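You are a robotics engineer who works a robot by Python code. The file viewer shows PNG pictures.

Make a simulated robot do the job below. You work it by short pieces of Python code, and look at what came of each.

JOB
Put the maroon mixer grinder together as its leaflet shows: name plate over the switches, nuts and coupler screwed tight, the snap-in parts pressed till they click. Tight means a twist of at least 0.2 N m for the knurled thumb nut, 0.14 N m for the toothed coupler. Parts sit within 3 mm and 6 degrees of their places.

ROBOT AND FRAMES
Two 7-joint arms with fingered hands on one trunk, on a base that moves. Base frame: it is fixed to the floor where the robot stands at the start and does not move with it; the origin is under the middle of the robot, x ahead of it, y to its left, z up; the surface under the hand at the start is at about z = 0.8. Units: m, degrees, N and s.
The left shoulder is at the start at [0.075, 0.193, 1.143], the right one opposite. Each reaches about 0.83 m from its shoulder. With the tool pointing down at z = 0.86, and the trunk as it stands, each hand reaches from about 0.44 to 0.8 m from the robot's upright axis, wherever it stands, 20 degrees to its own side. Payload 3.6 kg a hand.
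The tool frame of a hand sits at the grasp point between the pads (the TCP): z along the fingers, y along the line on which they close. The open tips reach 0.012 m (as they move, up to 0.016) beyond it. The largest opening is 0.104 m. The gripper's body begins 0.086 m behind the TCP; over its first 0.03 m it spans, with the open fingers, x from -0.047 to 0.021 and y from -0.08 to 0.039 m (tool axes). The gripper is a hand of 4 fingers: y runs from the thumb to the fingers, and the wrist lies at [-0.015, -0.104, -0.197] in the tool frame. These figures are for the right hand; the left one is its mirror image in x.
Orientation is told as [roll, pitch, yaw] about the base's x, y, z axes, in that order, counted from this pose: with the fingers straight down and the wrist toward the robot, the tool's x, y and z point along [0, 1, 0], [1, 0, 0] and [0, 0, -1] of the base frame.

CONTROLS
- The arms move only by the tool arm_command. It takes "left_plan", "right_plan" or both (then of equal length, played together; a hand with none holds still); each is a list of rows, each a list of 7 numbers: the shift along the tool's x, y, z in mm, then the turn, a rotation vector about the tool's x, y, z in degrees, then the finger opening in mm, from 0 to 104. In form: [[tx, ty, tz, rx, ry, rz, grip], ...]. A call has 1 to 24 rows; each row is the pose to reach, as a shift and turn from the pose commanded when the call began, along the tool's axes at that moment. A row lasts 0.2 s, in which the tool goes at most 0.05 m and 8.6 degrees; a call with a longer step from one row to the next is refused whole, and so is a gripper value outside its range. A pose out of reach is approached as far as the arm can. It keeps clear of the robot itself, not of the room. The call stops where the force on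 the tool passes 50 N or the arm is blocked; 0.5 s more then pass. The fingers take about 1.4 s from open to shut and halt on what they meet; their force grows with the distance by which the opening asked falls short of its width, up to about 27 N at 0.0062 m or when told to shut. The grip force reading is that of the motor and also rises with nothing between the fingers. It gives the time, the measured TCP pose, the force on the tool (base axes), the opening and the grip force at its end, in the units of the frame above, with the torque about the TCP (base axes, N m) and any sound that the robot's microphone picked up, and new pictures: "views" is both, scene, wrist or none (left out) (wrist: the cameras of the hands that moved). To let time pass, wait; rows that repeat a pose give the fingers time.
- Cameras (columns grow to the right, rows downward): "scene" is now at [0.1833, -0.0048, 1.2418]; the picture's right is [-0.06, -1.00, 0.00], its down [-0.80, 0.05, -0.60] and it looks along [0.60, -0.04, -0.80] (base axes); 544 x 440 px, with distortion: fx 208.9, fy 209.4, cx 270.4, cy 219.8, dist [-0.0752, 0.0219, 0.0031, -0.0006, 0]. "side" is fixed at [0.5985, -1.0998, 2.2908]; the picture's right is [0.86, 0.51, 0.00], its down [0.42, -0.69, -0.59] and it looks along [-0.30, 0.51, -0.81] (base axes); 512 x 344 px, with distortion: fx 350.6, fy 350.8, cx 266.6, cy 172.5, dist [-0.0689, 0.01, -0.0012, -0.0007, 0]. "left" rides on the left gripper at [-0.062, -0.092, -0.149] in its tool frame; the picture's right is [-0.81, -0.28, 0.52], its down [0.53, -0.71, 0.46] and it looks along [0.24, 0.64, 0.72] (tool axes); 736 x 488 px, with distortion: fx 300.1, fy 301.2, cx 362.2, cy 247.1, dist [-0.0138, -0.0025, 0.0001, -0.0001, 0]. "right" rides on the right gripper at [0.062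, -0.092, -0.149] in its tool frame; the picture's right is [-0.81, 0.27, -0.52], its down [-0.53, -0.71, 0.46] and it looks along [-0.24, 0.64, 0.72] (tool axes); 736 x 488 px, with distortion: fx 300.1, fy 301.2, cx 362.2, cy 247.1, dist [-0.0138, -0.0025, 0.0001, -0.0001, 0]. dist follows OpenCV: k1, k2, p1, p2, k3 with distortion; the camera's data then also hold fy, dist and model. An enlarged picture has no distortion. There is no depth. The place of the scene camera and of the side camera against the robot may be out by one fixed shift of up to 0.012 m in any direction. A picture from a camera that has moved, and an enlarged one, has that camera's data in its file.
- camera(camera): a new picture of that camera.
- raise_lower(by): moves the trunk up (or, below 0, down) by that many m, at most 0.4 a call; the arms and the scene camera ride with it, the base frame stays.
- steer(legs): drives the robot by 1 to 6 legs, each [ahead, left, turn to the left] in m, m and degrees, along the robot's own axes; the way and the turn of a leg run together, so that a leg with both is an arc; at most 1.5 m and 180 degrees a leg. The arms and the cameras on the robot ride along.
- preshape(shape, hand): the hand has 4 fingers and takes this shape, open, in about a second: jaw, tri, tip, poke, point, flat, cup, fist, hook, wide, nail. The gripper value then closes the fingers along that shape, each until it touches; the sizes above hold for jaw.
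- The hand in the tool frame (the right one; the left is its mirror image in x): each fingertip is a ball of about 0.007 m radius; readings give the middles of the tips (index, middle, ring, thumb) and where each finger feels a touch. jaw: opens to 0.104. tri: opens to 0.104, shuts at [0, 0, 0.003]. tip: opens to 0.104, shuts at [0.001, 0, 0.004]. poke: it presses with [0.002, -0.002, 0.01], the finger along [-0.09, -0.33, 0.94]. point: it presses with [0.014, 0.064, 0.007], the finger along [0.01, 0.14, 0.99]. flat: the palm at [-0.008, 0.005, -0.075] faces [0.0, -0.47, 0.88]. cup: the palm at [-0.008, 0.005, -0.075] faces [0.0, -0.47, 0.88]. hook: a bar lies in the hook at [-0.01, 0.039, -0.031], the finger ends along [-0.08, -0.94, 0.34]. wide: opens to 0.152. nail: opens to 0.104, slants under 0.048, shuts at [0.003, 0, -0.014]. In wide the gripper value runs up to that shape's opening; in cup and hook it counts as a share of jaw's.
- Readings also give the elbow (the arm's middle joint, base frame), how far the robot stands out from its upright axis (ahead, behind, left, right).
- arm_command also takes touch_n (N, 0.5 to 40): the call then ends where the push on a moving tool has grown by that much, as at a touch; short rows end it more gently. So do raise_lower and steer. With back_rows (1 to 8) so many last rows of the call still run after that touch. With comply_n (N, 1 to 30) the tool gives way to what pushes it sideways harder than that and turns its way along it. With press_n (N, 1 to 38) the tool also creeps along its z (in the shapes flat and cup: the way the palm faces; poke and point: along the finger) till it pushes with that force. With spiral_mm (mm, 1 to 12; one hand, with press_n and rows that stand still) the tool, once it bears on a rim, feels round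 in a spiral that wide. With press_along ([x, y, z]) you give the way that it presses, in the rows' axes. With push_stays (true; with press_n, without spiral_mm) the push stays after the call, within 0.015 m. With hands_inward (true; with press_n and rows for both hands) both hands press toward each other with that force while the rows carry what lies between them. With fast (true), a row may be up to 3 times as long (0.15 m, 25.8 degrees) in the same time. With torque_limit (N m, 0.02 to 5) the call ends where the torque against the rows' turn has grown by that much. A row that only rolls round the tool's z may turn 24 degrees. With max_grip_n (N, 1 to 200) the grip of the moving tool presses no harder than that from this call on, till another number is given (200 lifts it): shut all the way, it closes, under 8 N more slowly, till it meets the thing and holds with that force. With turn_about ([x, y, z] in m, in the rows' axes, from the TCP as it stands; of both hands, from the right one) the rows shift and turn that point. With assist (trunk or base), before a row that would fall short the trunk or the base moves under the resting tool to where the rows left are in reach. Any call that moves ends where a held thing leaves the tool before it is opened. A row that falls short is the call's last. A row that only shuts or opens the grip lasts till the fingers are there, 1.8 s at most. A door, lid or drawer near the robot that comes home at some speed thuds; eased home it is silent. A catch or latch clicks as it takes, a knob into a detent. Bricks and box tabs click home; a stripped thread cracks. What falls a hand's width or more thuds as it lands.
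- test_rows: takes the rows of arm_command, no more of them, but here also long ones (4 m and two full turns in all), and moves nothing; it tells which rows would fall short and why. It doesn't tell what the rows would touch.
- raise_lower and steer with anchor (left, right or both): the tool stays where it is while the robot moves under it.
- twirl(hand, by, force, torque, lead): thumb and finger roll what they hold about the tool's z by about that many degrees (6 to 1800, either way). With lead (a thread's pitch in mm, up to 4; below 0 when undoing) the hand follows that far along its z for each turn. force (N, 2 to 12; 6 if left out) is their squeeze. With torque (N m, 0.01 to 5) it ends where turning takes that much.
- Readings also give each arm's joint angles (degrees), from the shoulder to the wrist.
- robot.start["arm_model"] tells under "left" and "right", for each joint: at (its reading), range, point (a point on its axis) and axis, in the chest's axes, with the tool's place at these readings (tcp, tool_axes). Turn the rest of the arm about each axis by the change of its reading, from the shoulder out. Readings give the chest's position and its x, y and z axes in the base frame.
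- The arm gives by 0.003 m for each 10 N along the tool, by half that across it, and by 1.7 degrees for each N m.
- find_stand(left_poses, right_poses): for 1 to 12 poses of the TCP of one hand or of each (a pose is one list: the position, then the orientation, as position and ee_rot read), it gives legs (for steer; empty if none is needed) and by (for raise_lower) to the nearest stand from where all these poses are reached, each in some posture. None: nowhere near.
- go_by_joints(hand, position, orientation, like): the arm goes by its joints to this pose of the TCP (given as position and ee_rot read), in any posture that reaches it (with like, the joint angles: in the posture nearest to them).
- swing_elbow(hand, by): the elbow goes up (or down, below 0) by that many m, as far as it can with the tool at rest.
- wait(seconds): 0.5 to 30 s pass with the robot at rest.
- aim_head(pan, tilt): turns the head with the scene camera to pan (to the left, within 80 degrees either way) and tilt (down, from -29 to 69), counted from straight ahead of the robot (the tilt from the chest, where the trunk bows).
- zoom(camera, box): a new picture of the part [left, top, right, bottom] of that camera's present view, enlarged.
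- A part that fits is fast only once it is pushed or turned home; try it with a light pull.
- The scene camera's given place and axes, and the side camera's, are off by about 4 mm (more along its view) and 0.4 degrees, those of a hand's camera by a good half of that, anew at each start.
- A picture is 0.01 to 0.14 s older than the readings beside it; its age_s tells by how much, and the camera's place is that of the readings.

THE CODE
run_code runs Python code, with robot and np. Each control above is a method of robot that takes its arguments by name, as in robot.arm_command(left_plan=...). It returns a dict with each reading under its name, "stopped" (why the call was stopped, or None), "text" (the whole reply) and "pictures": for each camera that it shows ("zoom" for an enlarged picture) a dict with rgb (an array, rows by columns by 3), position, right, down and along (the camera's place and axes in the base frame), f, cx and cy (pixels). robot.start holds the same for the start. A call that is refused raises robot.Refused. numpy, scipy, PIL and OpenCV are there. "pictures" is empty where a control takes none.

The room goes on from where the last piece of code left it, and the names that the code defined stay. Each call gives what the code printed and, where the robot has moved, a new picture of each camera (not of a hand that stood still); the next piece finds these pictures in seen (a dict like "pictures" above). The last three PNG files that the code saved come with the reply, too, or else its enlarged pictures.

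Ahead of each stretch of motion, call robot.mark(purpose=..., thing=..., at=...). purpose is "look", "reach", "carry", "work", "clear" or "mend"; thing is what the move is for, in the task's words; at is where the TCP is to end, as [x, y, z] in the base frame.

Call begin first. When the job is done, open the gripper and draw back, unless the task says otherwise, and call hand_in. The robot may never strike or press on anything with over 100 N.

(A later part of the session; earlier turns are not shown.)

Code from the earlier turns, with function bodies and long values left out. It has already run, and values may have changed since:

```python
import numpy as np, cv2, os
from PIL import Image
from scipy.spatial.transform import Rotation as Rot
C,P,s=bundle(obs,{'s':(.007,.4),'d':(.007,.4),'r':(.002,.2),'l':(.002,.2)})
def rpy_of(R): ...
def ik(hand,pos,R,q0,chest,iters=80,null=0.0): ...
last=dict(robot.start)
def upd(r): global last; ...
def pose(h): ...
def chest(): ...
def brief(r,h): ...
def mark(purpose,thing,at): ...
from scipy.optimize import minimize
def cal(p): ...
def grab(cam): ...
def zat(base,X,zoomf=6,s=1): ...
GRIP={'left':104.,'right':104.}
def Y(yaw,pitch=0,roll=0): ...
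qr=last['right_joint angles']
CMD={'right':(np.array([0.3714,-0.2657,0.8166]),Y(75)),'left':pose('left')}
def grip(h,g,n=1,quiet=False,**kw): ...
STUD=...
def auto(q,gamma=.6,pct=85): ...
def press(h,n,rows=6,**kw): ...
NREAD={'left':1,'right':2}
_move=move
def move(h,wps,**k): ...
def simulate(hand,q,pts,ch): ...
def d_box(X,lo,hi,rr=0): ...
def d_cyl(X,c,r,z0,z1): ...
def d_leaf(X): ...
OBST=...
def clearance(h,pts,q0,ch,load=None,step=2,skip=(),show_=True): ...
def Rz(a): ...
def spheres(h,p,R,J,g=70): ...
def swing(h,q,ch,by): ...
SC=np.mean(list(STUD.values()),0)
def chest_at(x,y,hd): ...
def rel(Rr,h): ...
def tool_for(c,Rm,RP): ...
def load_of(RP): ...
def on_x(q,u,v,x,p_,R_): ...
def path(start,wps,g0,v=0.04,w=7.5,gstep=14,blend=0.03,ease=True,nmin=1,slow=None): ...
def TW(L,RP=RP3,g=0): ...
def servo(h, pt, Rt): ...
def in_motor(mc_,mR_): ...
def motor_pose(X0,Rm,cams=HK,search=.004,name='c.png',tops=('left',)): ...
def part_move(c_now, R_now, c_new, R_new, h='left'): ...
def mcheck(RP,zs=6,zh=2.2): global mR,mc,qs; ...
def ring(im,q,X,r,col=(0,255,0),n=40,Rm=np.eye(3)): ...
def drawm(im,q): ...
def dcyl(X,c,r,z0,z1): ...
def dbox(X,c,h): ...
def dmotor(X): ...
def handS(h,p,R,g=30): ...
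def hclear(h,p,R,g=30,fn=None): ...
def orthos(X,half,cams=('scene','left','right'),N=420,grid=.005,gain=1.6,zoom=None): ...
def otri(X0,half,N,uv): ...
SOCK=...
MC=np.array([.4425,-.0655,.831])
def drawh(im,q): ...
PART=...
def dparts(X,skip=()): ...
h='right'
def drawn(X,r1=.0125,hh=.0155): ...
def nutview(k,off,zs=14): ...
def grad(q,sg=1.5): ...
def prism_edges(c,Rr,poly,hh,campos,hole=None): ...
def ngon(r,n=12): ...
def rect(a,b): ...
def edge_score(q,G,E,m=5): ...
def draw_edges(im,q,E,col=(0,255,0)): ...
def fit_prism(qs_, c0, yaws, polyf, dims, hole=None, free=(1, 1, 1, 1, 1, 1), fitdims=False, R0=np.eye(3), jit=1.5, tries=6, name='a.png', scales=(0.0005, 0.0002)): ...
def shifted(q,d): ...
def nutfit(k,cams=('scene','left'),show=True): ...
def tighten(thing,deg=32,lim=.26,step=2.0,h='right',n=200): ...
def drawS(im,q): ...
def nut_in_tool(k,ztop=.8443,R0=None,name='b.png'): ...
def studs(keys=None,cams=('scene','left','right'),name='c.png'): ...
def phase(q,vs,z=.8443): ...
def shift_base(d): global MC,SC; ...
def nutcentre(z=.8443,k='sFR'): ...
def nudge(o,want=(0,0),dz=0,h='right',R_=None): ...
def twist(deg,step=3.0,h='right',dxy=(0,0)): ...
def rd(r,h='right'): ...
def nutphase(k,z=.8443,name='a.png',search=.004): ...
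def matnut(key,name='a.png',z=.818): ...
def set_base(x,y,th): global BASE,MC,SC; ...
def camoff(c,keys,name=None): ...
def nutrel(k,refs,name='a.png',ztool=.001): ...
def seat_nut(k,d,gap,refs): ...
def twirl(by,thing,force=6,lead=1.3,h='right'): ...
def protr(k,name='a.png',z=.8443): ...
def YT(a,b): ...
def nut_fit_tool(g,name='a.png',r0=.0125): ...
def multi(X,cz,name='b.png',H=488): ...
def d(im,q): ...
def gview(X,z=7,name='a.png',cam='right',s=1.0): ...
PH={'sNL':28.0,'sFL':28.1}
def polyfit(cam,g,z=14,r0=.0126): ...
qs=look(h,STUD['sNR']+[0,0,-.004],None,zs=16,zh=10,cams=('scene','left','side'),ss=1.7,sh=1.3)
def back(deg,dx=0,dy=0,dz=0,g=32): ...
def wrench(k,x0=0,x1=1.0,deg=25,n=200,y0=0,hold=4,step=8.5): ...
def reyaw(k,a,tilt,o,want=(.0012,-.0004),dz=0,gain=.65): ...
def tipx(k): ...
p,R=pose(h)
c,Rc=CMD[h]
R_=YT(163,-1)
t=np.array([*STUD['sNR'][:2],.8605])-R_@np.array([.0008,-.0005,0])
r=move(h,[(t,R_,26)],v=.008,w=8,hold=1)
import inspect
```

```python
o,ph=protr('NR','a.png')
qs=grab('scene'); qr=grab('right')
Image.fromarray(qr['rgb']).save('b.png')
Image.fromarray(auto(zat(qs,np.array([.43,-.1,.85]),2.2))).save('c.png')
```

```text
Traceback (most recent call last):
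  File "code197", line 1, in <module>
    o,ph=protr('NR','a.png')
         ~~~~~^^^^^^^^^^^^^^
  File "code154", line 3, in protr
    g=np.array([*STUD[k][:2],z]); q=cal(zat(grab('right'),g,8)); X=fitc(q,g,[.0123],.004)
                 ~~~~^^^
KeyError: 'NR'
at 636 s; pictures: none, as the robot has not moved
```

```python
print(STUD, PH if 'PH' in globals() else None, SOCK, MC, SC, P, PART)
qs=grab('scene'); qr=grab('right')
Image.fromarray(qr['rgb']).save('b.png')
Image.fromarray(auto(zat(qs,np.array([.43,-.1,.85]),2.2))).save('c.png')
```

```text
{'sFL': array([ 0.4931, -0.0147,  0.8467]), 'sFR': array([ 0.4933, -0.1127,  0.8467]), 'sNL': array([ 0.3951, -0.0149,  0.8467]), 'sNR': array([ 0.3953, -0.1129,  0.8467])} {'sNL': 28.0, 'sFL': 28.1, 'sNR': 12.2} {'speed': array([ 0.3383, -0.039 ,  0.8235]), 'red': array([ 0.3384, -0.109 ,  0.8235]), 'bL': array([ 0.4428, -0.0368,  0.906 ]), 'bR': array([ 0.4429, -0.0928,  0.906 ])} [ 0.4428 -0.0648  0.831 ] [ 0.4442 -0.0638  0.8467] {'blue1': array([ 0.5275, -0.3915,  0.8177]), 'nutFR': array([ 0.5071, -0.4569,  0.8221]), 'nutMR': array([ 0.4129, -0.4316,  0.8205]), 'nutN': array([ 0.3561, -0.3847,  0.8205]), 'nutL': array([ 0.4643, -0.2463,  0.822 ]), 'red': array([ 0.5106, -0.2569,  0.833 ]), 'br1': array([ 0.4704, -0.2109,  0.8317]), 'br2': array([ 0.4207, -0.2835,  0.8314]), 'coup': array([ 0.4173, -0.2343,  0.8213]), 'blue2': array([ 0.3724, -0.2666,  0.8176]), 'blue3': array([ 0.3015, -0.2789,  0.8176]), 'blue4': array([ 0.3174, -0.3782,  0.8177]), 'wash': array([ 0.3211, -0.4299,  0.8123]), 'fan': array([ 0.4373, -0.3628,  0.8225]), 'shaft': array([ 0.336 , -0.3259,  0.8389]), 'knob': array([ 0.3208, -0.237 ,  0.823 ]), 'matFL': array([ 0.5423, -0.192 ,  0.8062]), 'matNL': array([ 0.2842, -0.1924,  0.8053]), 'matFR':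 array([ 0.5434, -0.4796,  0.8067]), 'sFL': array([ 0.4911, -0.0168,  0.847 ]), 'sFR': array([ 0.4915, -0.1143,  0.8465]), 'sNR': array([ 0.3929, -0.1143,  0.8469]), 'houshole': array([0.4776, 0.2714, 0.9388]), 'cap': array([0.3213, 0.2851, 0.824 ]), 'leafBL': array([0.6084, 0.1747, 0.8068]), 'blkFLa': array([0.5325, 0.0371, 0.8142]), 'sNL': array([ 0.3925, -0.0165,  0.8469]), 'lid': array([0.608 , 0.2623, 0.8277]), 'mNL': array([0.7266, 0.3245, 0.8082]), 'mNR': array([0.728 , 0.2273, 0.8081]), 'mFR': array([0.826 , 0.2283, 0.8081]), 'mtop': array([0.7754, 0.2756, 0.9498])} {'br1': (0.0105, 0.832), 'br2': (0.0105, 0.832), 'red': (0.0135, 0.83), 'fan': (0.04, 0.8225), 'shaft': (0.025, 0.828), 'knob': (0.015, 0.823), 'coup': (0.014, 0.826), 'wash': (0.016, 0.8125)}
at 636 s; pictures: b.png, c.png
```

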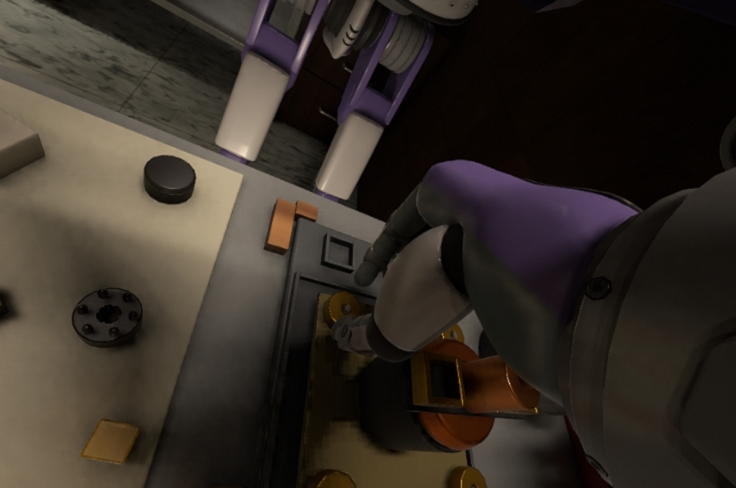

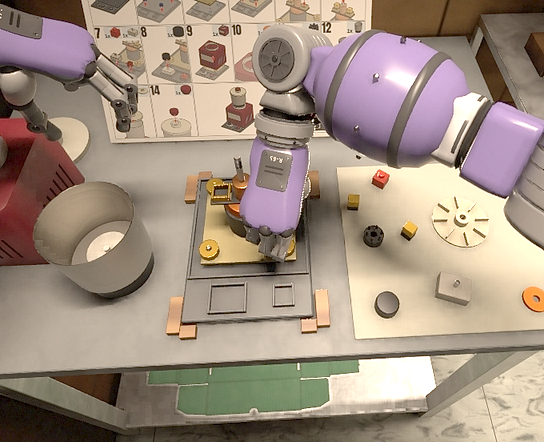

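```python
o,ph=protr('sNR','a.png')
print(last['text'][:1500])
```

```text
stud stands out 1.77 in tool [-0.8  1.2 18.3] phase 5.9 r 12.77
time_s: 636.4
left_position: [0.4623, 0.0926, 1.0093]
left_ee_rot: [0.5, 0.4, -75.5]
left_wrist_force: [0.6, 0.5, -0.3]
left_ft_torque: [-0.01, 0.0, 0.01]
left_width: 0.054
left_grip_force: 0.0
left_shape: tri
left_fingertips: [[-0.0085, 0.0341, 0.0042], [0.0077, 0.0344, 0.0042], [0.0251, -0.0073, -0.0555], [0.0009, -0.0354, 0.0027]]
left_joint angles: [53.5, 43.2, -19.6, 101.1, 81.9, -92.2, -43.4]
left_elbow: [0.2045, 0.2808, 1.0843]
right_position: [0.3952, -0.1123, 0.8626]
right_ee_rot: [-0.8, -0.1, 163.0]
right_wrist_force: [-0.2, 0.4, 0.8]
right_ft_torque: [0.0, -0.04, -0.01]
right_width: 0.0261
right_grip_force: 0.0
right_shape: tip
right_fingertips: [[0.0001, 0.0193, 0.0035], [-0.0085, -0.0043, -0.0467], [-0.025, -0.0076, -0.0553], [0.0001, -0.0201, 0.003]]
right_joint angles: [72.6, 11.4, -70.3, 68.7, 89.1, -99.4, -109.0]
right_elbow: [0.3046, -0.3422, 1.0909]
right joints allow a turn about the tool's z of: [220.0, -90.0]
trunk travel left (down, up): [-0.486, 0.05]
robot x, y, heading: [0.0048, -0.1145, -0.1]
stands out: [0.558, 0.26, 0.476, 0.303]
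chest position: [0.0256, -0.1154, 1.2681]
chest axes: [[0.9517, -0.0001, -0.3069], [0.0001, 1.0, 0.0], [0.3069, 0.0, 0.9517]]
head pan, tilt: [-3.4, 53.0]
at 636 s; pictures: a.png
```

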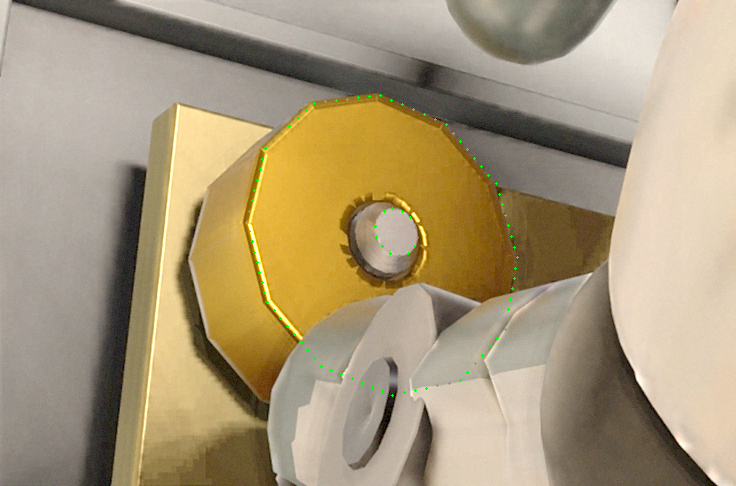

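```python
h='right'
def handS3(h,p,R,g):
    S=handS(h,p,R,g); m=1 if h=='right' else -1; a=g/2000+.007
    ex=[('pipM',(-.011,.024+a*.62,-.034),.009),('dipM',(-.009,a+.010,-.012),.008),('tipM',(-.008,a,.004),.007),('pipI',(.009,.024+a*.62,-.034),.009),('dipI',(.009,a+.010,-.012),.008),('tipI',(.0085,a,.004),.007)]
    return S+[(n,p+R@np.array([m*c[0],c[1],c[2]]),r) for n,c,r in ex]
def hclear3(h,p,R,g,fn=None):
    fn=fn or dmotor
    return min((fn(X)-r,n) for n,X,r in handS3(h,np.array(p),R,g))
for k in STUD:
    print(k)
    print('  ',' '.join(f"{a}:{hclear3(h,[*STUD[k][:2],.8545],Y(a),3)[0]*1000:.0f}{hclear3(h,[*STUD[k][:2],.8545],Y(a),3)[1][:3]}" for a in range(-40,200,10)))
p,R=pose(h); print(hclear3(h,p,R,104), hclear3(h,p,R,104,dparts))
for a in (170,180,190):
    R_=Y(a); rv=Rot.from_matrix(R.T@R_).as_rotvec(degrees=True)
    print(a,robot.test_rows(right_plan=[[0,0,8,*rv,20]])['text'][:300])
```

```text
sFL
   -40:9rin -30:11rin -20:9the -10:3the 0:-4the 10:-10the 20:-11the 30:-8the 40:-7fla 50:-3fla 60:4the 70:6the 80:10the 90:15the 100:21the 110:27the 120:25pip 130:20pip 140:15pip 150:9pip 160:5pip 170:1pip 180:1pip 190:2pip
sFR
   -40:-4the -30:-8the -20:-10the -10:-12the 0:-6the 10:1the 20:7the 30:13the 40:20the 50:25the 60:23dip 70:18pip 80:13pip 90:9pip 100:5pip 110:3pip 120:2pip 130:3pip 140:2pip 150:0pip 160:0rin 170:-3rin 180:-4rin 190:-5rin
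sNL
   -40:-1pip -30:-2pip -20:-2rin -10:-4rin 0:-4rin 10:-7rin 20:-11rin 30:-12rin 40:-6rin 50:1rin 60:2rin 70:0rin 80:2rin 90:3pal 100:1fla 110:-5fla 120:-7fla 130:-6fla 140:-7the 150:-10the 160:-13the 170:-11the 180:-4the 190:2the
sNR
   -40:12pip -30:7pip -20:2pip -10:-2pip 0:-2pip 10:-0pip 20:0mid 30:-4mid 40:-4mid 50:-5rin 60:-12rin 70:-12rin 80:-9rin 90:-5rin 100:-4rin 110:-3rin 120:1rin 130:4rin 140:6rin 150:8rin 160:7the 170:1the 180:-6the 190:-12the
(0.0069289304162088484, 'palm') (0.07100983443988486, 'tip')
170 every row is in reach
right fingertips at the last pose, as now bent (base frame): [[0.375, -0.108, 0.848], [0.4, -0.105, 0.899], [0.406, -0.089, 0.908], [0.415, -0.115, 0.85]]
180 every row is in reach
right fingertips at the last pose, as now bent (base frame): [[0.375, -0.112, 0.848], [0.399, -0.104, 0.899], [0.402, -0.087, 0.908], [0.415, -0.112, 0.85]]
190 every row is in reach
right fingertips at the last pose, as now bent (base frame): [[0.375, -0.115, 0.848], [0.397, -0.103, 0.899], [0.397, -0.086, 0.908], [0.415, -0.108, 0.85]]
at 636 s; pictures: scene, side
```

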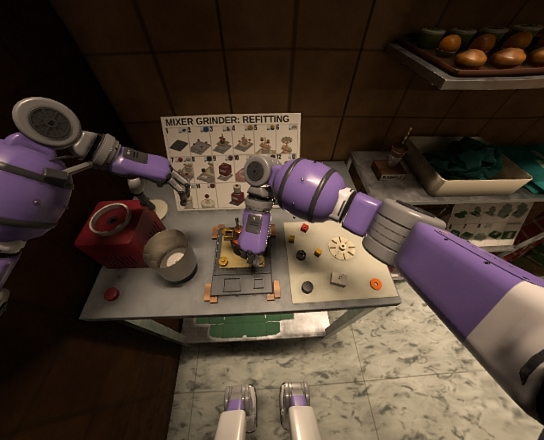

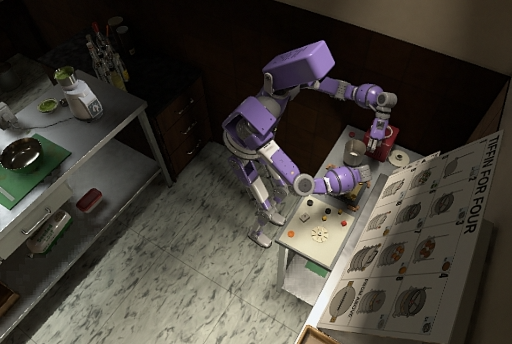

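```python
mark('mend','knurled thumb nut',pose(h)[0])
r=upd(robot.preshape(shape='tri',hand=h)); GRIP[h]=104
r=grip(h,3,max_grip_n=200)
o,ph=protr('sNR','a.png')
print(pose(h))
```

```text
t=641.7 stop=None pos=[0.3951, -0.1122, 0.8624] rot=[-0.8, -0.1, 162.9] F=[0.2, 0.1, -0.2] T=[0.02, -0.01, 0.0] w=0.0029 g=0.0
   q=[72.6, 11.5, -70.3, 68.7, 89.1, -99.3, -108.9] elbow=[0.3021, -0.3435, 1.0899]
   > right joints allow a turn about the tool's z of: [220.0, -90.0]
   tips [[0.008, 0.0088, 0.0042], [-0.0087, 0.008, 0.0042], [-0.025, -0.0076, -0.0553], [0.0003, -0.0106, 0.0028]]
stud stands out 2.42 in tool [ 3.1 -4.  18.1] phase 6.9 r 12.62
(array([ 0.3951, -0.1122,  0.8624]), array([[-0.294 , -0.9558,  0.0024],
       [-0.9557,  0.294 ,  0.0139],
       [-0.014 ,  0.0017, -0.9999]]))
at 642 s; pictures: scene, right, side, a.png
```

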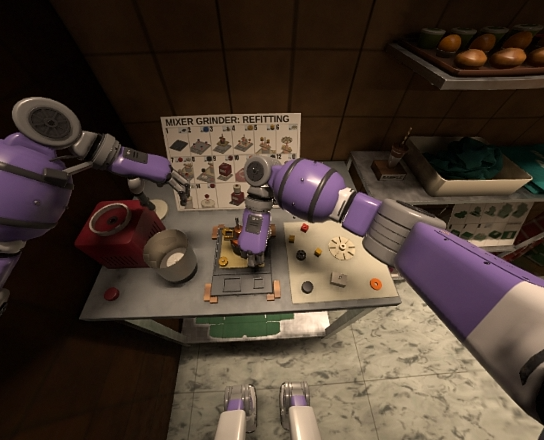

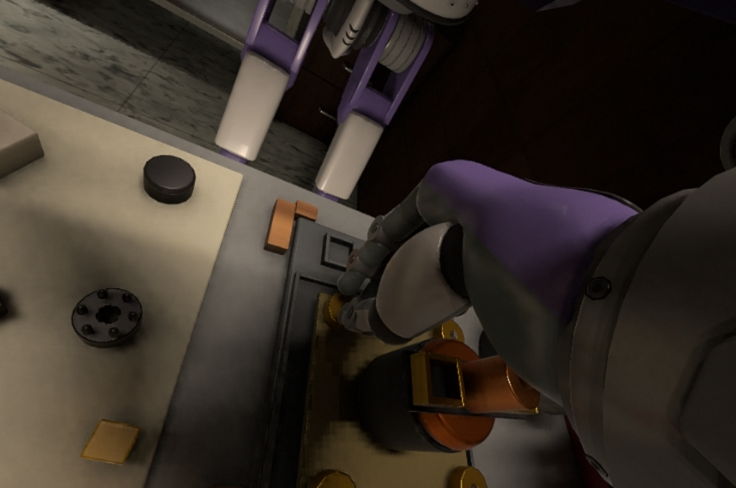

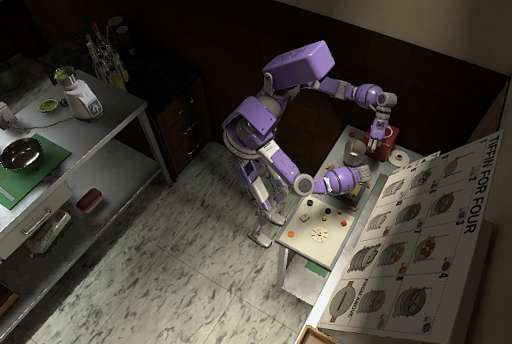

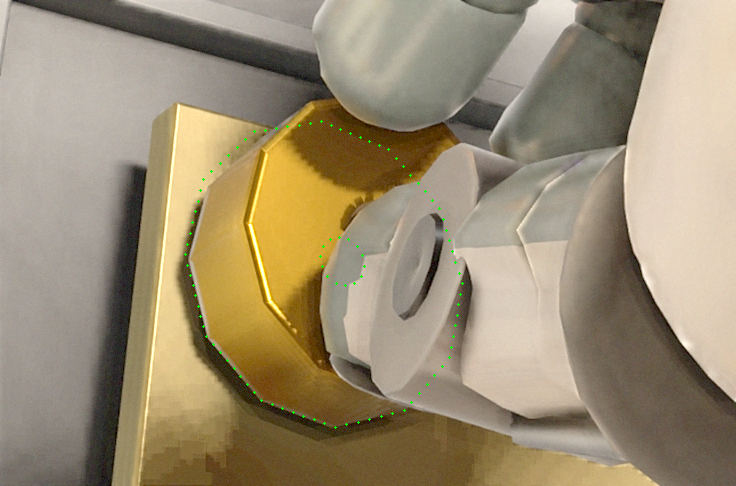

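```python
p,R=pose(h); c,Rc=CMD[h]
d=R@np.array([-.0016,.0003,0]); d[2]=-.0055
Rn=Rc@Rot.from_euler('x',-2,degrees=True).as_matrix()
print(hclear3(h,c+d+[0,0,-.003],Rn,1))
mark('mend','knurled thumb nut',c+d)
r=move(h,[(c+d,Rn,1)],v=.006,w=4,hold=2)
print(r[h+'_fingertips'])
r=press(h,10,rows=8); rd(r)
multi([*STUD['sNR'][:2],.846],(('right',6),('left',6),('scene',10)),'a.png',H=400)
```

```text
(0.003898718938570153, 'thenar')
t=642.8 stop=None pos=[0.3938, -0.1106, 0.8559] rot=[-1.0, -1.6, 162.9] F=[0.5, -0.6, -1.0] T=[-0.02, 0.02, 0.01] w=0.0001 g=26.6
   q=[72.3, 10.5, -70.1, 65.9, 89.7, -99.6, -110.7] elbow=[0.3032, -0.3376, 1.0879]
   > right joints allow a turn about the tool's z of: [220.0, -80.0]
   meas-cmd [-1.5 -0.2  0.4]
[[0.009, 0.0045, 0.0046], [-0.0095, 0.0009, 0.0017], [-0.0254, -0.007, -0.0604], [0.0007, 0.0003, 0.0011]]
t=644.5 stop=None pos=[0.3953, -0.1113, 0.8532] rot=[-1.0, -1.5, 162.9] F=[1.7, -0.8, 9.1] T=[-0.03, 0.01, -0.03] w=0.0001 g=27.2
   q=[72.3, 10.3, -70.1, 65.5, 89.5, -99.6, -111.0] elbow=[0.3072, -0.3368, 1.0904]
   > right joints allow a turn about the tool's z of: [220.0, -80.0]
t 644.5 stop None pos [ 0.3953 -0.1113  0.8532] yaw 162.9 Ftool [ 0.1 -1.6 -9.1] Tz -0.03 w 0.0001 g 27.2
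   tips [0.009, 0.0045, 0.0046] [0.0003, 0.0023, 0.0009] touch None
at 645 s; pictures: scene, right, side, a.png
```

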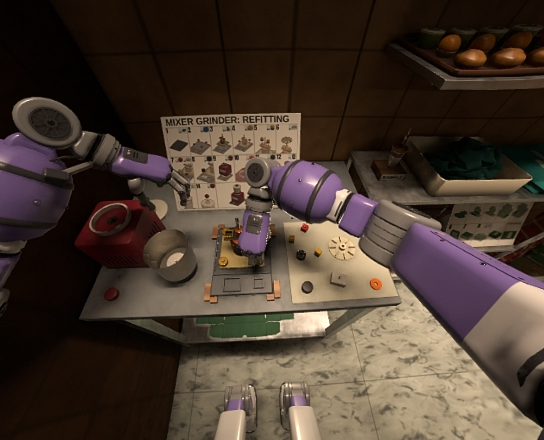

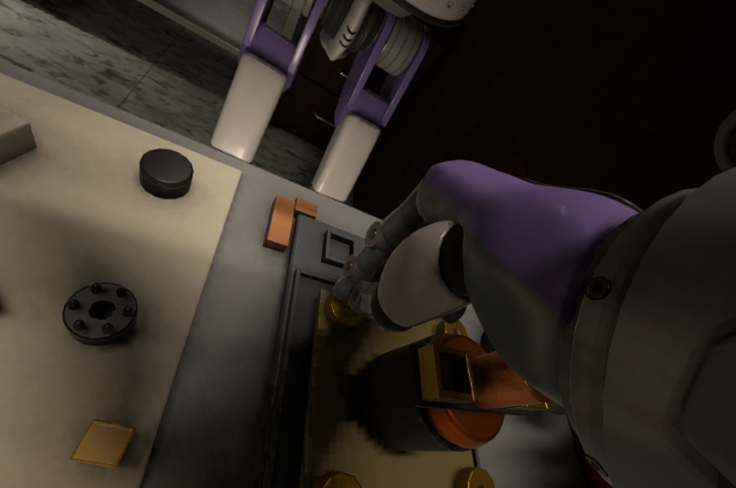

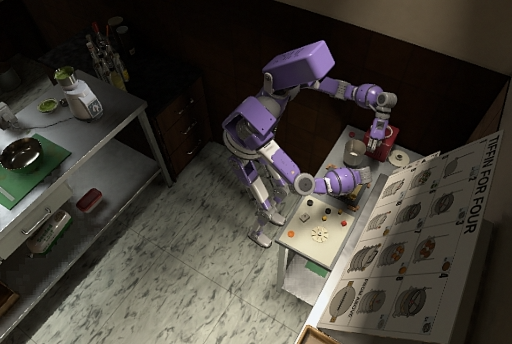

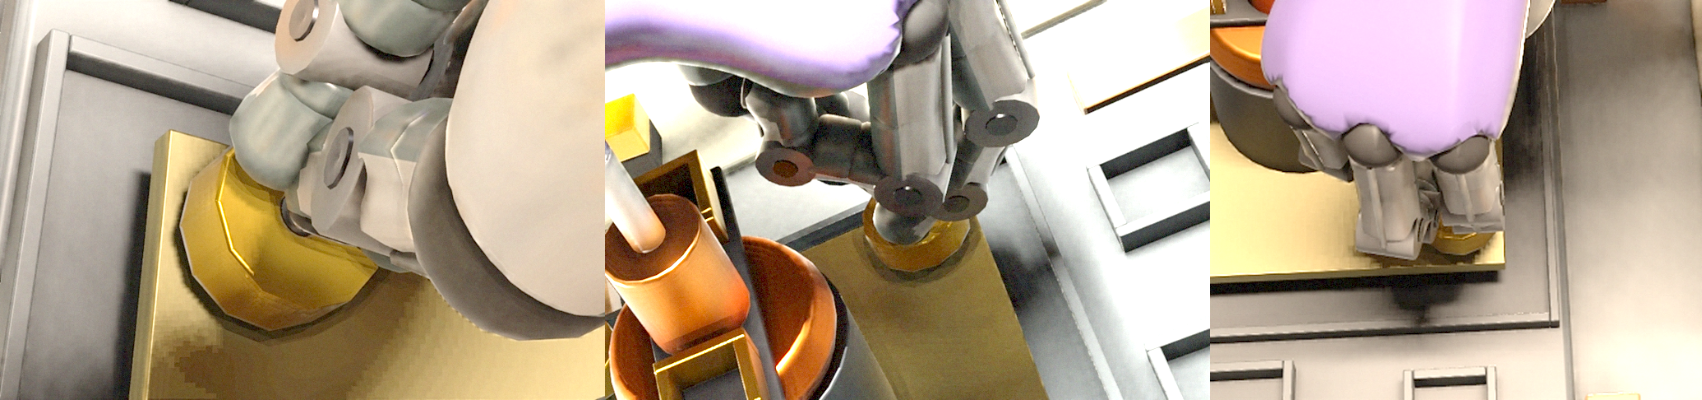

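```python
p,R=pose(h)
t=np.array([.3953,-.1111,.8585]); mark('mend','knurled thumb nut',t)
r=upd(robot.arm_command(right_plan=[[0,0,-3,0,0,0,1],[0,0,-5,0,0,0,2.2],[0,0,-5,0,0,0,2.2],[0,0,-5,0,0,0,2.2]])); GRIP[h]=2.2; brief(r,h); print(r[h+'_fingertips'])
CMD[h]=pose(h); NREAD[h]=1
multi([*STUD['sNR'][:2],.846],(('right',6),('left',6),('scene',10)),'a.png',H=400)
```

```text
t=645.6 stop=None pos=[0.3958, -0.1105, 0.8551] rot=[-1.0, -1.5, 162.9] F=[0.1, 0.2, -0.6] T=[0.02, 0.02, -0.01] w=0.0017 g=0.2
   q=[72.3, 10.4, -70.0, 65.8, 89.6, -99.7, -110.8] elbow=[0.307, -0.3369, 1.0872]
   > right joints allow a turn about the tool's z of: [220.0, -80.0]
[[0.0084, 0.0081, 0.0044], [-0.0083, 0.0073, 0.0041], [-0.0251, -0.007, -0.0565], [-0.0004, -0.0089, 0.0035]]
at 646 s; pictures: scene, side, a.png
```

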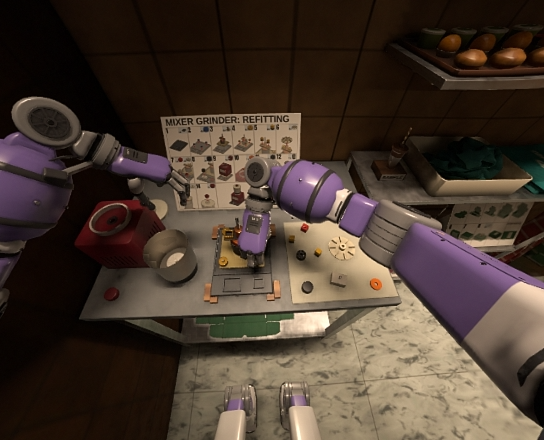

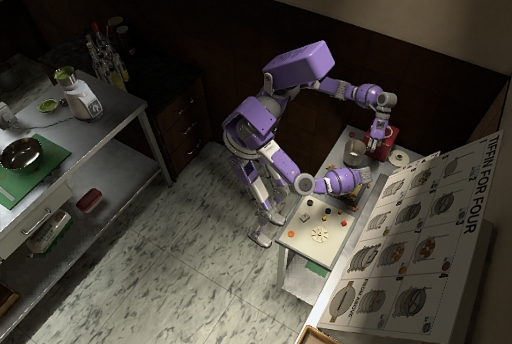

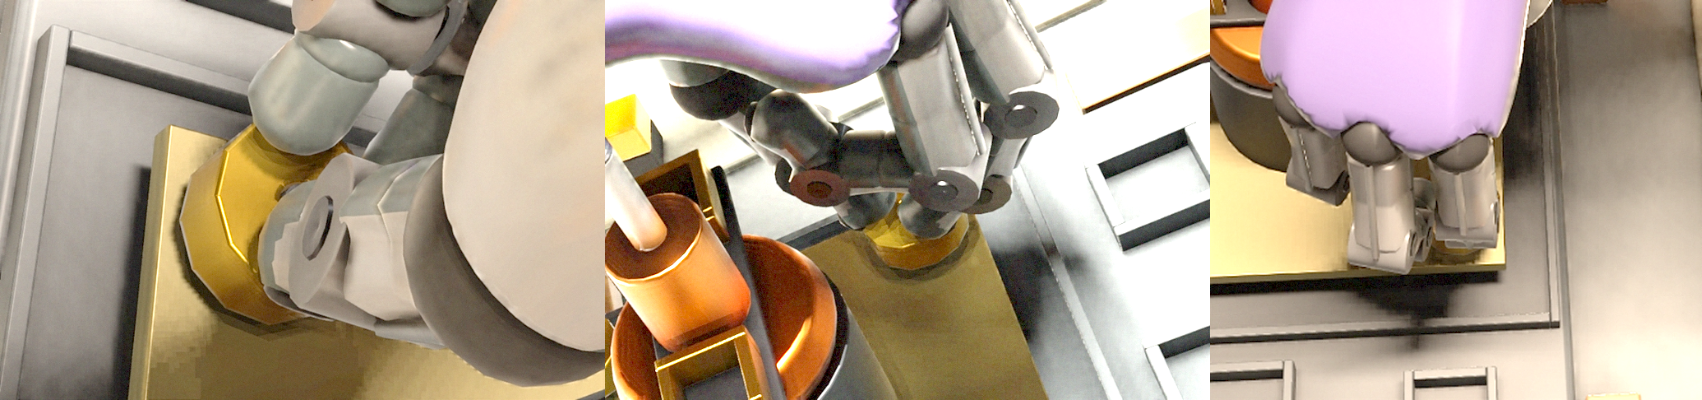

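```python
def nutfit(k,ph0=None,name='a.png',z=.8443,dph=15,H=.0143):
    g=np.array([*STUD[k][:2],z]); q=cal(zat(grab('right'),g-[0,0,.004],7)); p,R=pose('right'); G=grad(q,1.5); res=[]
    phs=np.arange(0,30,5.) if ph0 is None else [ph0]
    for ph in phs:
      for dx in (-1.5,0,1.5):
        for dy in (-1.5,0,1.5):
            f=lambda x:-edge_score(q,G,prism_edges(g+[x[0]/1000,x[1]/1000,0],Rz(ph+x[2]),ngon(.0126),H,q['position']),m=6)
            x0=np.array([dx,dy,0.]); s=minimize(f,x0,method='Nelder-Mead',options=dict(xatol=.03,fatol=1e-5,maxfev=120,initial_simplex=[x0,x0+[.6,0,0],x0+[0,.6,0],x0+[0,0,2]])); res.append((s.fun,ph+s.x[2],s.x))
    res.sort(key=lambda a:a[0]); f,ph,d=res[0]; X=g+[d[0]/1000,d[1]/1000,0]
    im=auto(q); draw_edges(im,q,prism_edges(X,Rz(ph),ngon(.0126),H,q['position']))
    if name: Image.fromarray(im).save(name)
    o=R.T@(X-p); print('in tool',np.round(o*1000,1),'phase',round(ph%30,1),'score',np.round([a[0] for a in res[:4]],2)); return o,ph%30
o,ph=nutfit('sNR',5.9)
```

```text
in tool [ 1.3 -0.1 10.8] phase 6.3 score [-0.6  -0.59 -0.57 -0.52]
at 646 s; pictures: a.png
```

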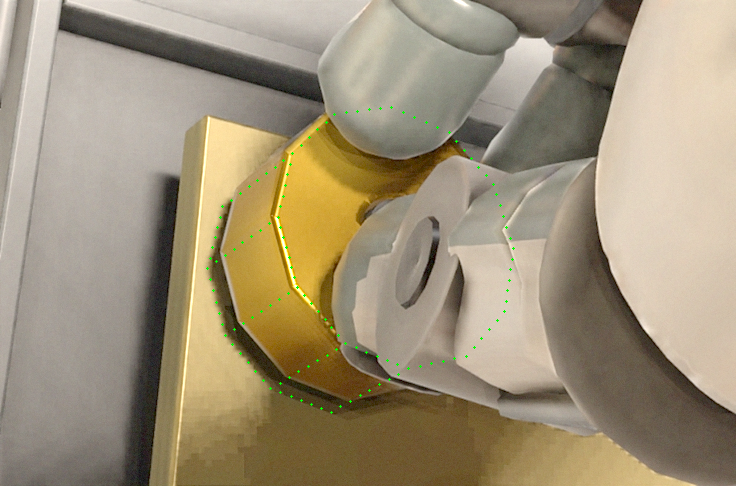

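```python
mark('work','knurled thumb nut',pose(h)[0]-[0,0,.003])
r=press(h,32,rows=7); print(r[h+'_fingertips'], r.get('right_touch') if 'right_touch' in r['text'] else None)
multi([*STUD['sNR'][:2],.846],(('right',6),('left',6),('scene',10)),'a.png',H=400)
```

```text
t=647.2 stop=None pos=[0.3964, -0.1117, 0.8536] rot=[-1.1, -1.8, 162.8] F=[-1.9, -6.2, 31.8] T=[-0.16, 0.04, 0.01] w=0.0017 g=0.1
   q=[72.2, 9.9, -69.9, 64.5, 89.4, -99.8, -111.7] elbow=[0.303, -0.3339, 1.0906]
   > right_touch: [[0.007, 0.0094, 0.0121], -, -, [-0.0035, -0.012, 0.0113]]
   > right joints allow a turn about the tool's z of: [220.0, -80.0]
[[0.0078, 0.0071, 0.0038], [-0.0083, 0.0073, 0.0041], [-0.0249, -0.007, -0.0545], [0.0, -0.0101, 0.0027]] [[0.007, 0.0094, 0.0121], None, None, [-0.0035, -0.012, 0.0113]]
at 647 s; pictures: scene, side, a.png
```

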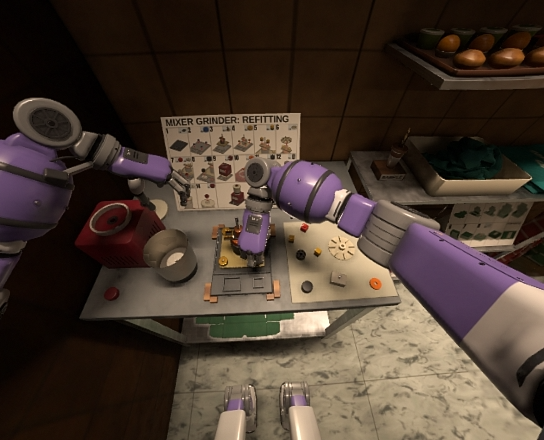

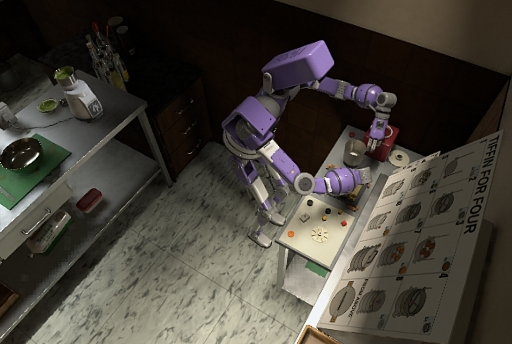

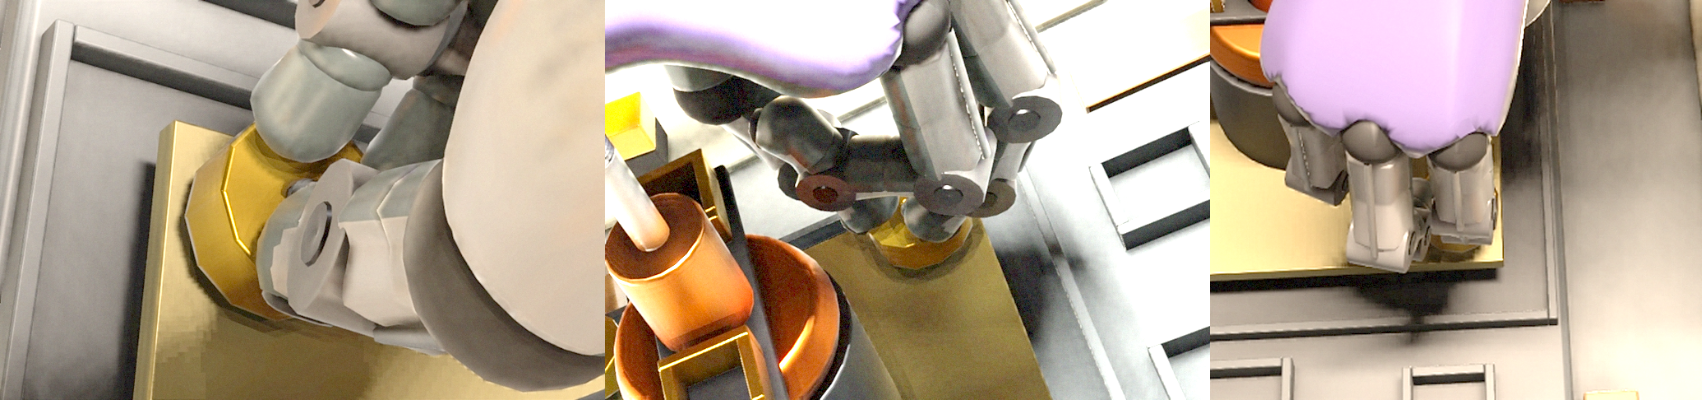

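```python
def ptwist(deg,n=4,F=33,hold=1,dxy=(0,0),h='right',**kw):
    rows=[[dxy[0]*(i+1)/n,dxy[1]*(i+1)/n,0,0,0,deg*(i+1)/n,GRIP[h]] for i in range(n)]; rows+=[rows[-1]]*hold
    r=upd(robot.arm_command(**{h+'_plan':rows},press_n=F,**kw)); CMD[h]=pose(h); NREAD[h]=1
    p,R=pose(h); print('t',r['time_s'],'stop',r['stopped'],p,'yaw',round(rpy_of(R)[2],1),'F',r[h+'_wrist_force'],'T',r[h+'_ft_torque'],'\n  tips',r[h+'_fingertips'],'\n  touch',r.get(h+'_touch') if h+'_touch' in r['text'] else None, r.get('heard') if 'heard' in r['text'] else '')
    return r
r=ptwist(15)
o,ph=nutfit('sNR',None)
```

```text
t 648.7 stop None [ 0.3963 -0.1111  0.8526] yaw 148.0 F [0.3, -7.5, 30.3] T [-0.14, 0.02, 0.0] 
  tips [[0.008, 0.0047, 0.0017], [-0.0088, 0.003, 0.0007], [-0.0253, -0.0073, -0.0618], [-0.0017, -0.0092, 0.0022]] 
  touch [[0.0062, 0.0058, 0.0103], None, None, [-0.001, -0.0104, 0.0101]] 
in tool [1.6 0.3 8.3] phase 24.7 score [-0.59 -0.59 -0.59 -0.59]
at 649 s; pictures: scene, right, side, a.png
```

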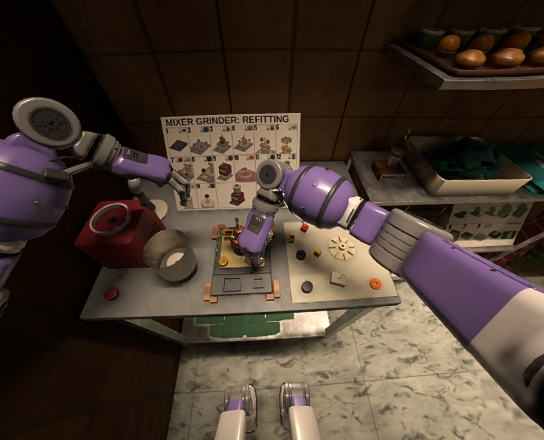

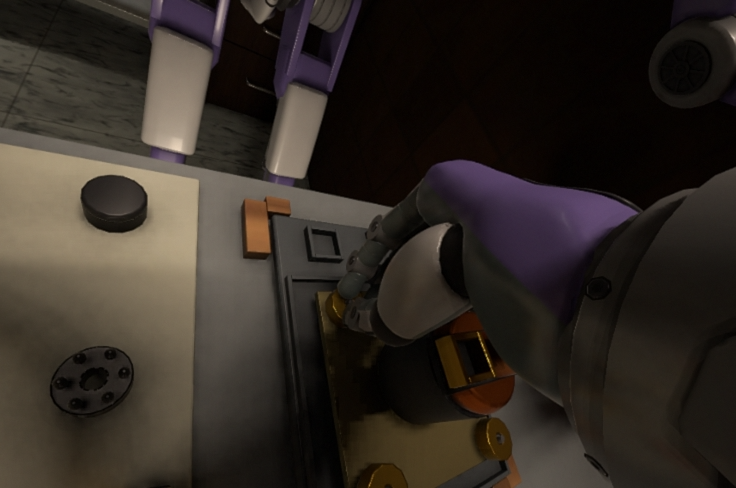

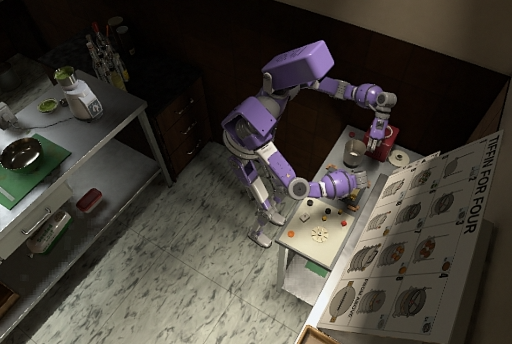

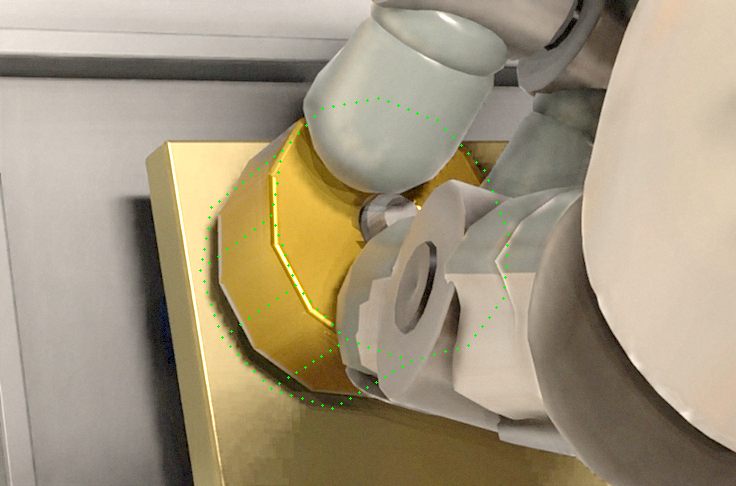

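```python
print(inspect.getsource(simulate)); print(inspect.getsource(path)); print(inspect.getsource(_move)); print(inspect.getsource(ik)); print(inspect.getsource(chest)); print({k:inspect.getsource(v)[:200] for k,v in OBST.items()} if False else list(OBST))
def pinchpose(k,a,b,zc=.839):
    R=YT(a,b); C=np.array([*STUD[k][:2],zc]); return C-R@np.array([0,0,.0035]),R
def dlow(X):
    d=X[2]-.8065
    d=min(d,dbox(X,np.array([SC[0]-.024,SC[1],.812]),np.array([.108,.085,.0095])),dbox(X,np.array([MC[0],MC[1],.8285]),np.array([.066,.066,.002])))
    return d
def dnuts(X,k): return min(dcyl(X,STUD[j],.0125,.83,.8467) for j in STUD if j!=k)
def djar(X): return dcyl(X,np.array([.3947,.1096,.9]),.056,.8,.929)
for k,bs,rng in (('sNR',(-30,-40),range(80,171,10)),('sNL',(-30,-40),range(40,131,10)),('sFR',(30,40),range(10,121,10)),('sFL',(30,40),range(70,151,10))):
    for b in bs:
        out=[]
        for a in rng:
            p,R=pinchpose(k,a,b); S=handS(h,p,R,36)
            dm=min((min(dmotor(X),dnuts(X,k),djar(X),dparts(X))-r,n) for n,X,r in S); dl=min((dlow(X)-r,n) for n,X,r in S if n!='tip')
            out.append(f'{a}:{dm[0]*1000:.0f}{dm[1][:3]}/{dl[0]*1000:.0f}{dl[1][:3]}')
        print(k,b,' '.join(out))
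```

```text
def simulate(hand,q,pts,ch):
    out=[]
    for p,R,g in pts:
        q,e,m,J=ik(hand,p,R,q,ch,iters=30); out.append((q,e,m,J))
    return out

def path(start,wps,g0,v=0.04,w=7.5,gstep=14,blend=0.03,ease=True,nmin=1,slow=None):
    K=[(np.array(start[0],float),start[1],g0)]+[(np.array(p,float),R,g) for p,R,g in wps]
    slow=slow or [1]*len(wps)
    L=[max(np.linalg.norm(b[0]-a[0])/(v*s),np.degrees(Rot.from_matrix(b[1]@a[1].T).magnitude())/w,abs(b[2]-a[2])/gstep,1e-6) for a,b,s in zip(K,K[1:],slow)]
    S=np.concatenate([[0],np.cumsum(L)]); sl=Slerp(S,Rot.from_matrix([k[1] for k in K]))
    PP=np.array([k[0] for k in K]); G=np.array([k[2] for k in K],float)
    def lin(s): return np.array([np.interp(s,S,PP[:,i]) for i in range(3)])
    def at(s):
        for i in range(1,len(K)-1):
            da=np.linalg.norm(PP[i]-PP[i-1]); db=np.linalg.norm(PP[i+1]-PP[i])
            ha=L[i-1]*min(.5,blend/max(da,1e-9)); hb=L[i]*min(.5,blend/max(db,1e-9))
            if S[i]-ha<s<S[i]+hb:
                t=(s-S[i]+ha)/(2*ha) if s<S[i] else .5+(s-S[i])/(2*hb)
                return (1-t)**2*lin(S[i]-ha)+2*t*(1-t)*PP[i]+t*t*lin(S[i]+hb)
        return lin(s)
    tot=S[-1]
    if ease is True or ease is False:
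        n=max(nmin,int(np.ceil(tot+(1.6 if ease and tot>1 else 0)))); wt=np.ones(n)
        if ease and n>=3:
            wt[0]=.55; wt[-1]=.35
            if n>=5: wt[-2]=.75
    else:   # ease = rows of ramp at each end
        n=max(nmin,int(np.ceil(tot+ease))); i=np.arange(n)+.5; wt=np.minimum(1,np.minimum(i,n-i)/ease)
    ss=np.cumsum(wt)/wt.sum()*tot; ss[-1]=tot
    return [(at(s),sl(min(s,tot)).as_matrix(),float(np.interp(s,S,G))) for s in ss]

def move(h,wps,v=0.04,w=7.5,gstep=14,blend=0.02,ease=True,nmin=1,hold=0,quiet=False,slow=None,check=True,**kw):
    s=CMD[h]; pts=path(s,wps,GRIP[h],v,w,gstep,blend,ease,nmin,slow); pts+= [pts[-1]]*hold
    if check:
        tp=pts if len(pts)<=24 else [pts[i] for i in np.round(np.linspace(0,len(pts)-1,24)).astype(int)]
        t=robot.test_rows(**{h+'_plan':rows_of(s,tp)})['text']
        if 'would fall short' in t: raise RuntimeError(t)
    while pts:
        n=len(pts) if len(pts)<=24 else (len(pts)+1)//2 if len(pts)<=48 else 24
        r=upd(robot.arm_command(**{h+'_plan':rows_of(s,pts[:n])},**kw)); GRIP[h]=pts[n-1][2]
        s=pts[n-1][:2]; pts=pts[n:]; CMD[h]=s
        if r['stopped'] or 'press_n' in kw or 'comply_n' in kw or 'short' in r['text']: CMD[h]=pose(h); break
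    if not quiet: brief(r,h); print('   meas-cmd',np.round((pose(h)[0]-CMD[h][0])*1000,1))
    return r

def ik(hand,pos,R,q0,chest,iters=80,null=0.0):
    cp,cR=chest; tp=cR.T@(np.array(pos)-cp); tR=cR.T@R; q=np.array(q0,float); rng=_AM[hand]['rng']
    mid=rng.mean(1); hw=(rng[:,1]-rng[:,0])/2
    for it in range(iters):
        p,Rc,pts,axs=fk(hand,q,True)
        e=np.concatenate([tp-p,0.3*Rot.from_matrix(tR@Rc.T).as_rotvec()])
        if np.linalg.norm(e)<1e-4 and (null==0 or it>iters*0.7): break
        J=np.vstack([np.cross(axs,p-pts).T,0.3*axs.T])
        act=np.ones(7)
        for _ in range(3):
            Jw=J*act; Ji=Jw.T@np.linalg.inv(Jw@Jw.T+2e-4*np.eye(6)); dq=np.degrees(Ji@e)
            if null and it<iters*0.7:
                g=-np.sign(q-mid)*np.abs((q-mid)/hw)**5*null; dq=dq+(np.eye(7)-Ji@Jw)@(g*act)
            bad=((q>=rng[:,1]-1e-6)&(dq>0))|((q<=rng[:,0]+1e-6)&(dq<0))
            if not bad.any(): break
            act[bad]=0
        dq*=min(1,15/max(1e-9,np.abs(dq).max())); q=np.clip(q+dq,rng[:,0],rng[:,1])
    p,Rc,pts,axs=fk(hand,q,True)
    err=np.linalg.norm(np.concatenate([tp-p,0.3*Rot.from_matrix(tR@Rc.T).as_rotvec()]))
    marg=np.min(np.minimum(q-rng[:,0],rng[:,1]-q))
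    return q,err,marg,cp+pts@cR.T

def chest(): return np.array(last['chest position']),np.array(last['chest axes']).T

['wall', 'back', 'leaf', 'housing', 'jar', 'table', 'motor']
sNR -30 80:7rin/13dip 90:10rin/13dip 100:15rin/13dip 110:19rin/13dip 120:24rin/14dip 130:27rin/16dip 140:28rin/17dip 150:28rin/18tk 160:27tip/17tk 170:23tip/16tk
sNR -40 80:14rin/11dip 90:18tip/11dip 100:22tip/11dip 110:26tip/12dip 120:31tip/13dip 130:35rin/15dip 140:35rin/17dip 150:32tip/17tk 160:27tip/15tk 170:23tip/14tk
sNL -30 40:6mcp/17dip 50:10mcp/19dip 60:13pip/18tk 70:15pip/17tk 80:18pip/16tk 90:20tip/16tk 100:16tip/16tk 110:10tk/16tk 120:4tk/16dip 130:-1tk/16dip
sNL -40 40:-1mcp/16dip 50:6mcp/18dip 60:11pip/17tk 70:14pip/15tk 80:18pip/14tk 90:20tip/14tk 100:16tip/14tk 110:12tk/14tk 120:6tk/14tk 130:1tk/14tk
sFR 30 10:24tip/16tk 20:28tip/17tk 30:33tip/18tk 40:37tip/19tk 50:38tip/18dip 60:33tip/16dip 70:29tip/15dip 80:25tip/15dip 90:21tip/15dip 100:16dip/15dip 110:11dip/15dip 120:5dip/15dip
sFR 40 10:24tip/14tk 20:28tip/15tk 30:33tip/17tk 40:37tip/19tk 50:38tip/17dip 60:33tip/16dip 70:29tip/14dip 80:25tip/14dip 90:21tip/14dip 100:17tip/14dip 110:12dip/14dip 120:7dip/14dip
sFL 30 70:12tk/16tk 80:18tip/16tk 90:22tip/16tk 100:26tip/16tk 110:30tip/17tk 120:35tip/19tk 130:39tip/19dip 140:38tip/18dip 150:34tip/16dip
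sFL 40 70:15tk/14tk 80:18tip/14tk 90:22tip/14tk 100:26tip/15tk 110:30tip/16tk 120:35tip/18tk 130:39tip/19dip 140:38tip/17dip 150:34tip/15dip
at 649 s; pictures: none, as the robot has not moved
```

```python
q0=np.array(last['right_joint angles']); ch=chest()
def lin_pts(wps,g=36): return path(pose(h),wps,g,v=.03,w=7)
for k,a,b in (('sNR',140,-40),('sNR',120,-40),('sNL',100,-40),('sNL',80,-40),('sFR',70,40),('sFR',50,40),('sFL',125,40),('sFL',105,40),('sFL',115,35),('sFL',95,35)):
    p,R=pinchpose(k,a,b); print(k,a,b)
    pts=lin_pts([(p,R,36)]); o=simulate(h,q0,pts,ch); q,e,m,J=o[-1]
    print('   q',np.round(q).astype(int),'err',round(e*1000,1),'marg',round(m),'elbow',np.round(J[3],2),'wrist',np.round(J[5],2))
    _=clearance(h,[pts[-1]],q,ch,show_=False,skip=('motor',))
```

```text
sNR 140 -40
   q [  46   34  -53   97   89  -61 -121] err 0.0 marg 47 elbow [ 0.19 -0.46  1.03] wrist [ 0.4  -0.27  1.  ]
  min: wall/tip@0 450, back/wrist@0 423, leaf/tip@0 192, housing/tip@0 282, jar/tip@0 140, table/pip@0 47, trunk/@0 177 | margin 47 err 0.0
sNR 120 -40
   q [ 40  38 -54 108  70 -45 -93] err 0.0 marg 36 elbow [ 0.16 -0.48  1.03] wrist [ 0.35 -0.26  1.  ]
  min: wall/pip@0 443, back/tip@0 451, leaf/tip@0 198, housing/pip@0 277, jar/pip@0 135, table/pip@0 47, trunk/@0 171 | margin 36 err 0.0
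sNL 100 -40
   q [ 37  20 -61 108  22 -47 -49] err 0.0 marg 36 elbow [ 0.16 -0.39  0.98] wrist [ 0.3  -0.14  1.  ]
  min: wall/pip@0 336, back/tip@0 460, leaf/tip@0 207, housing/pip@0 169, jar/pip@0 28, table/pip@0 47, trunk/@0 121 | margin 36 err 0.0
sNL 80 -40
   q [ 32  13 -62 108  -5 -56 -23] err 0.0 marg 36 elbow [ 0.13 -0.35  0.96] wrist [ 0.26 -0.1   1.  ]
  min: wall/pip@0 328, back/tip@0 452, leaf/tip@0 200, housing/pip@0 161, jar/pip@0 20, table/pip@0 47, trunk/@0 86 | margin 36 err 0.0
sFR 70 40
   q [ 76   2 -55  18 101 -82 -56] err 11.6 marg 16 elbow [ 0.32 -0.3   1.11] wrist [ 0.58 -0.26  0.99]
  min: wall/pip@0 438, back/wrist@0 246, leaf/mcp@0 57, housing/pip@0 268, jar/tip@0 160, table/ringf@0 38, trunk/@0 175 | margin 16 err 11.6
sFR 50 40
   q [ 63  17 -51  52  97 -64 -30] err 0.0 marg 40 elbow [ 0.27 -0.38  1.06] wrist [ 0.53 -0.28  0.98]
  min: wall/tip@0 448, back/wrist@0 289, leaf/mcp@0 63, housing/tip@0 278, jar/tip@0 166, table/ringf@0 38, trunk/@0 183 | margin 40 err 0.0
sFL 125 40
   q [  85  -22  -67    2   87 -103  -87] err 120.8 marg 0 elbow [ 0.31 -0.17  1.16] wrist [ 0.56 -0.08  1.05]
  min: wall/mcp@0 309, back/flange@0 200, leaf/flange@0 15, housing/mcp@0 139, jar/pip@0 59, table/ringf@0 38, trunk/@0 120 | margin 0 err 120.9
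sFL 105 40
   q [ 78  -8 -65  24  97 -92 -64] err 92.3 marg 15 elbow [ 0.32 -0.24  1.12] wrist [ 0.56 -0.12  1.03]
  min: wall/pip@0 325, back/flange@0 207, leaf/flange@0 21, housing/pip@0 155, jar/pip@0 70, table/ringf@0 38, trunk/@0 153 | margin 15 err 92.3
sFL 115 35
   q [ 83 -19 -64   4  90 -96 -83] err 93.8 marg 2 elbow [ 0.31 -0.18  1.15] wrist [ 0.56 -0.1   1.04]
  min: wall/mcp@0 320, back/flange@0 210, leaf/flange@0 29, housing/mcp@0 150, jar/pip@0 62, table/ringf@0 42, trunk/@0 128 | margin 2 err 93.8
sFL 95 35
   q [ 78  -9 -60  20  94 -86 -63] err 62.9 marg 14 elbow [ 0.31 -0.23  1.12] wrist [ 0.56 -0.13  1.02]
  min: wall/pip@0 330, back/flange@0 226, leaf/flange@0 43, housing/pip@0 160, jar/tip@0 73, table/ringf@0 42, trunk/@0 151 | margin 14 err 62.9
at 649 s; pictures: none, as the robot has not moved
```

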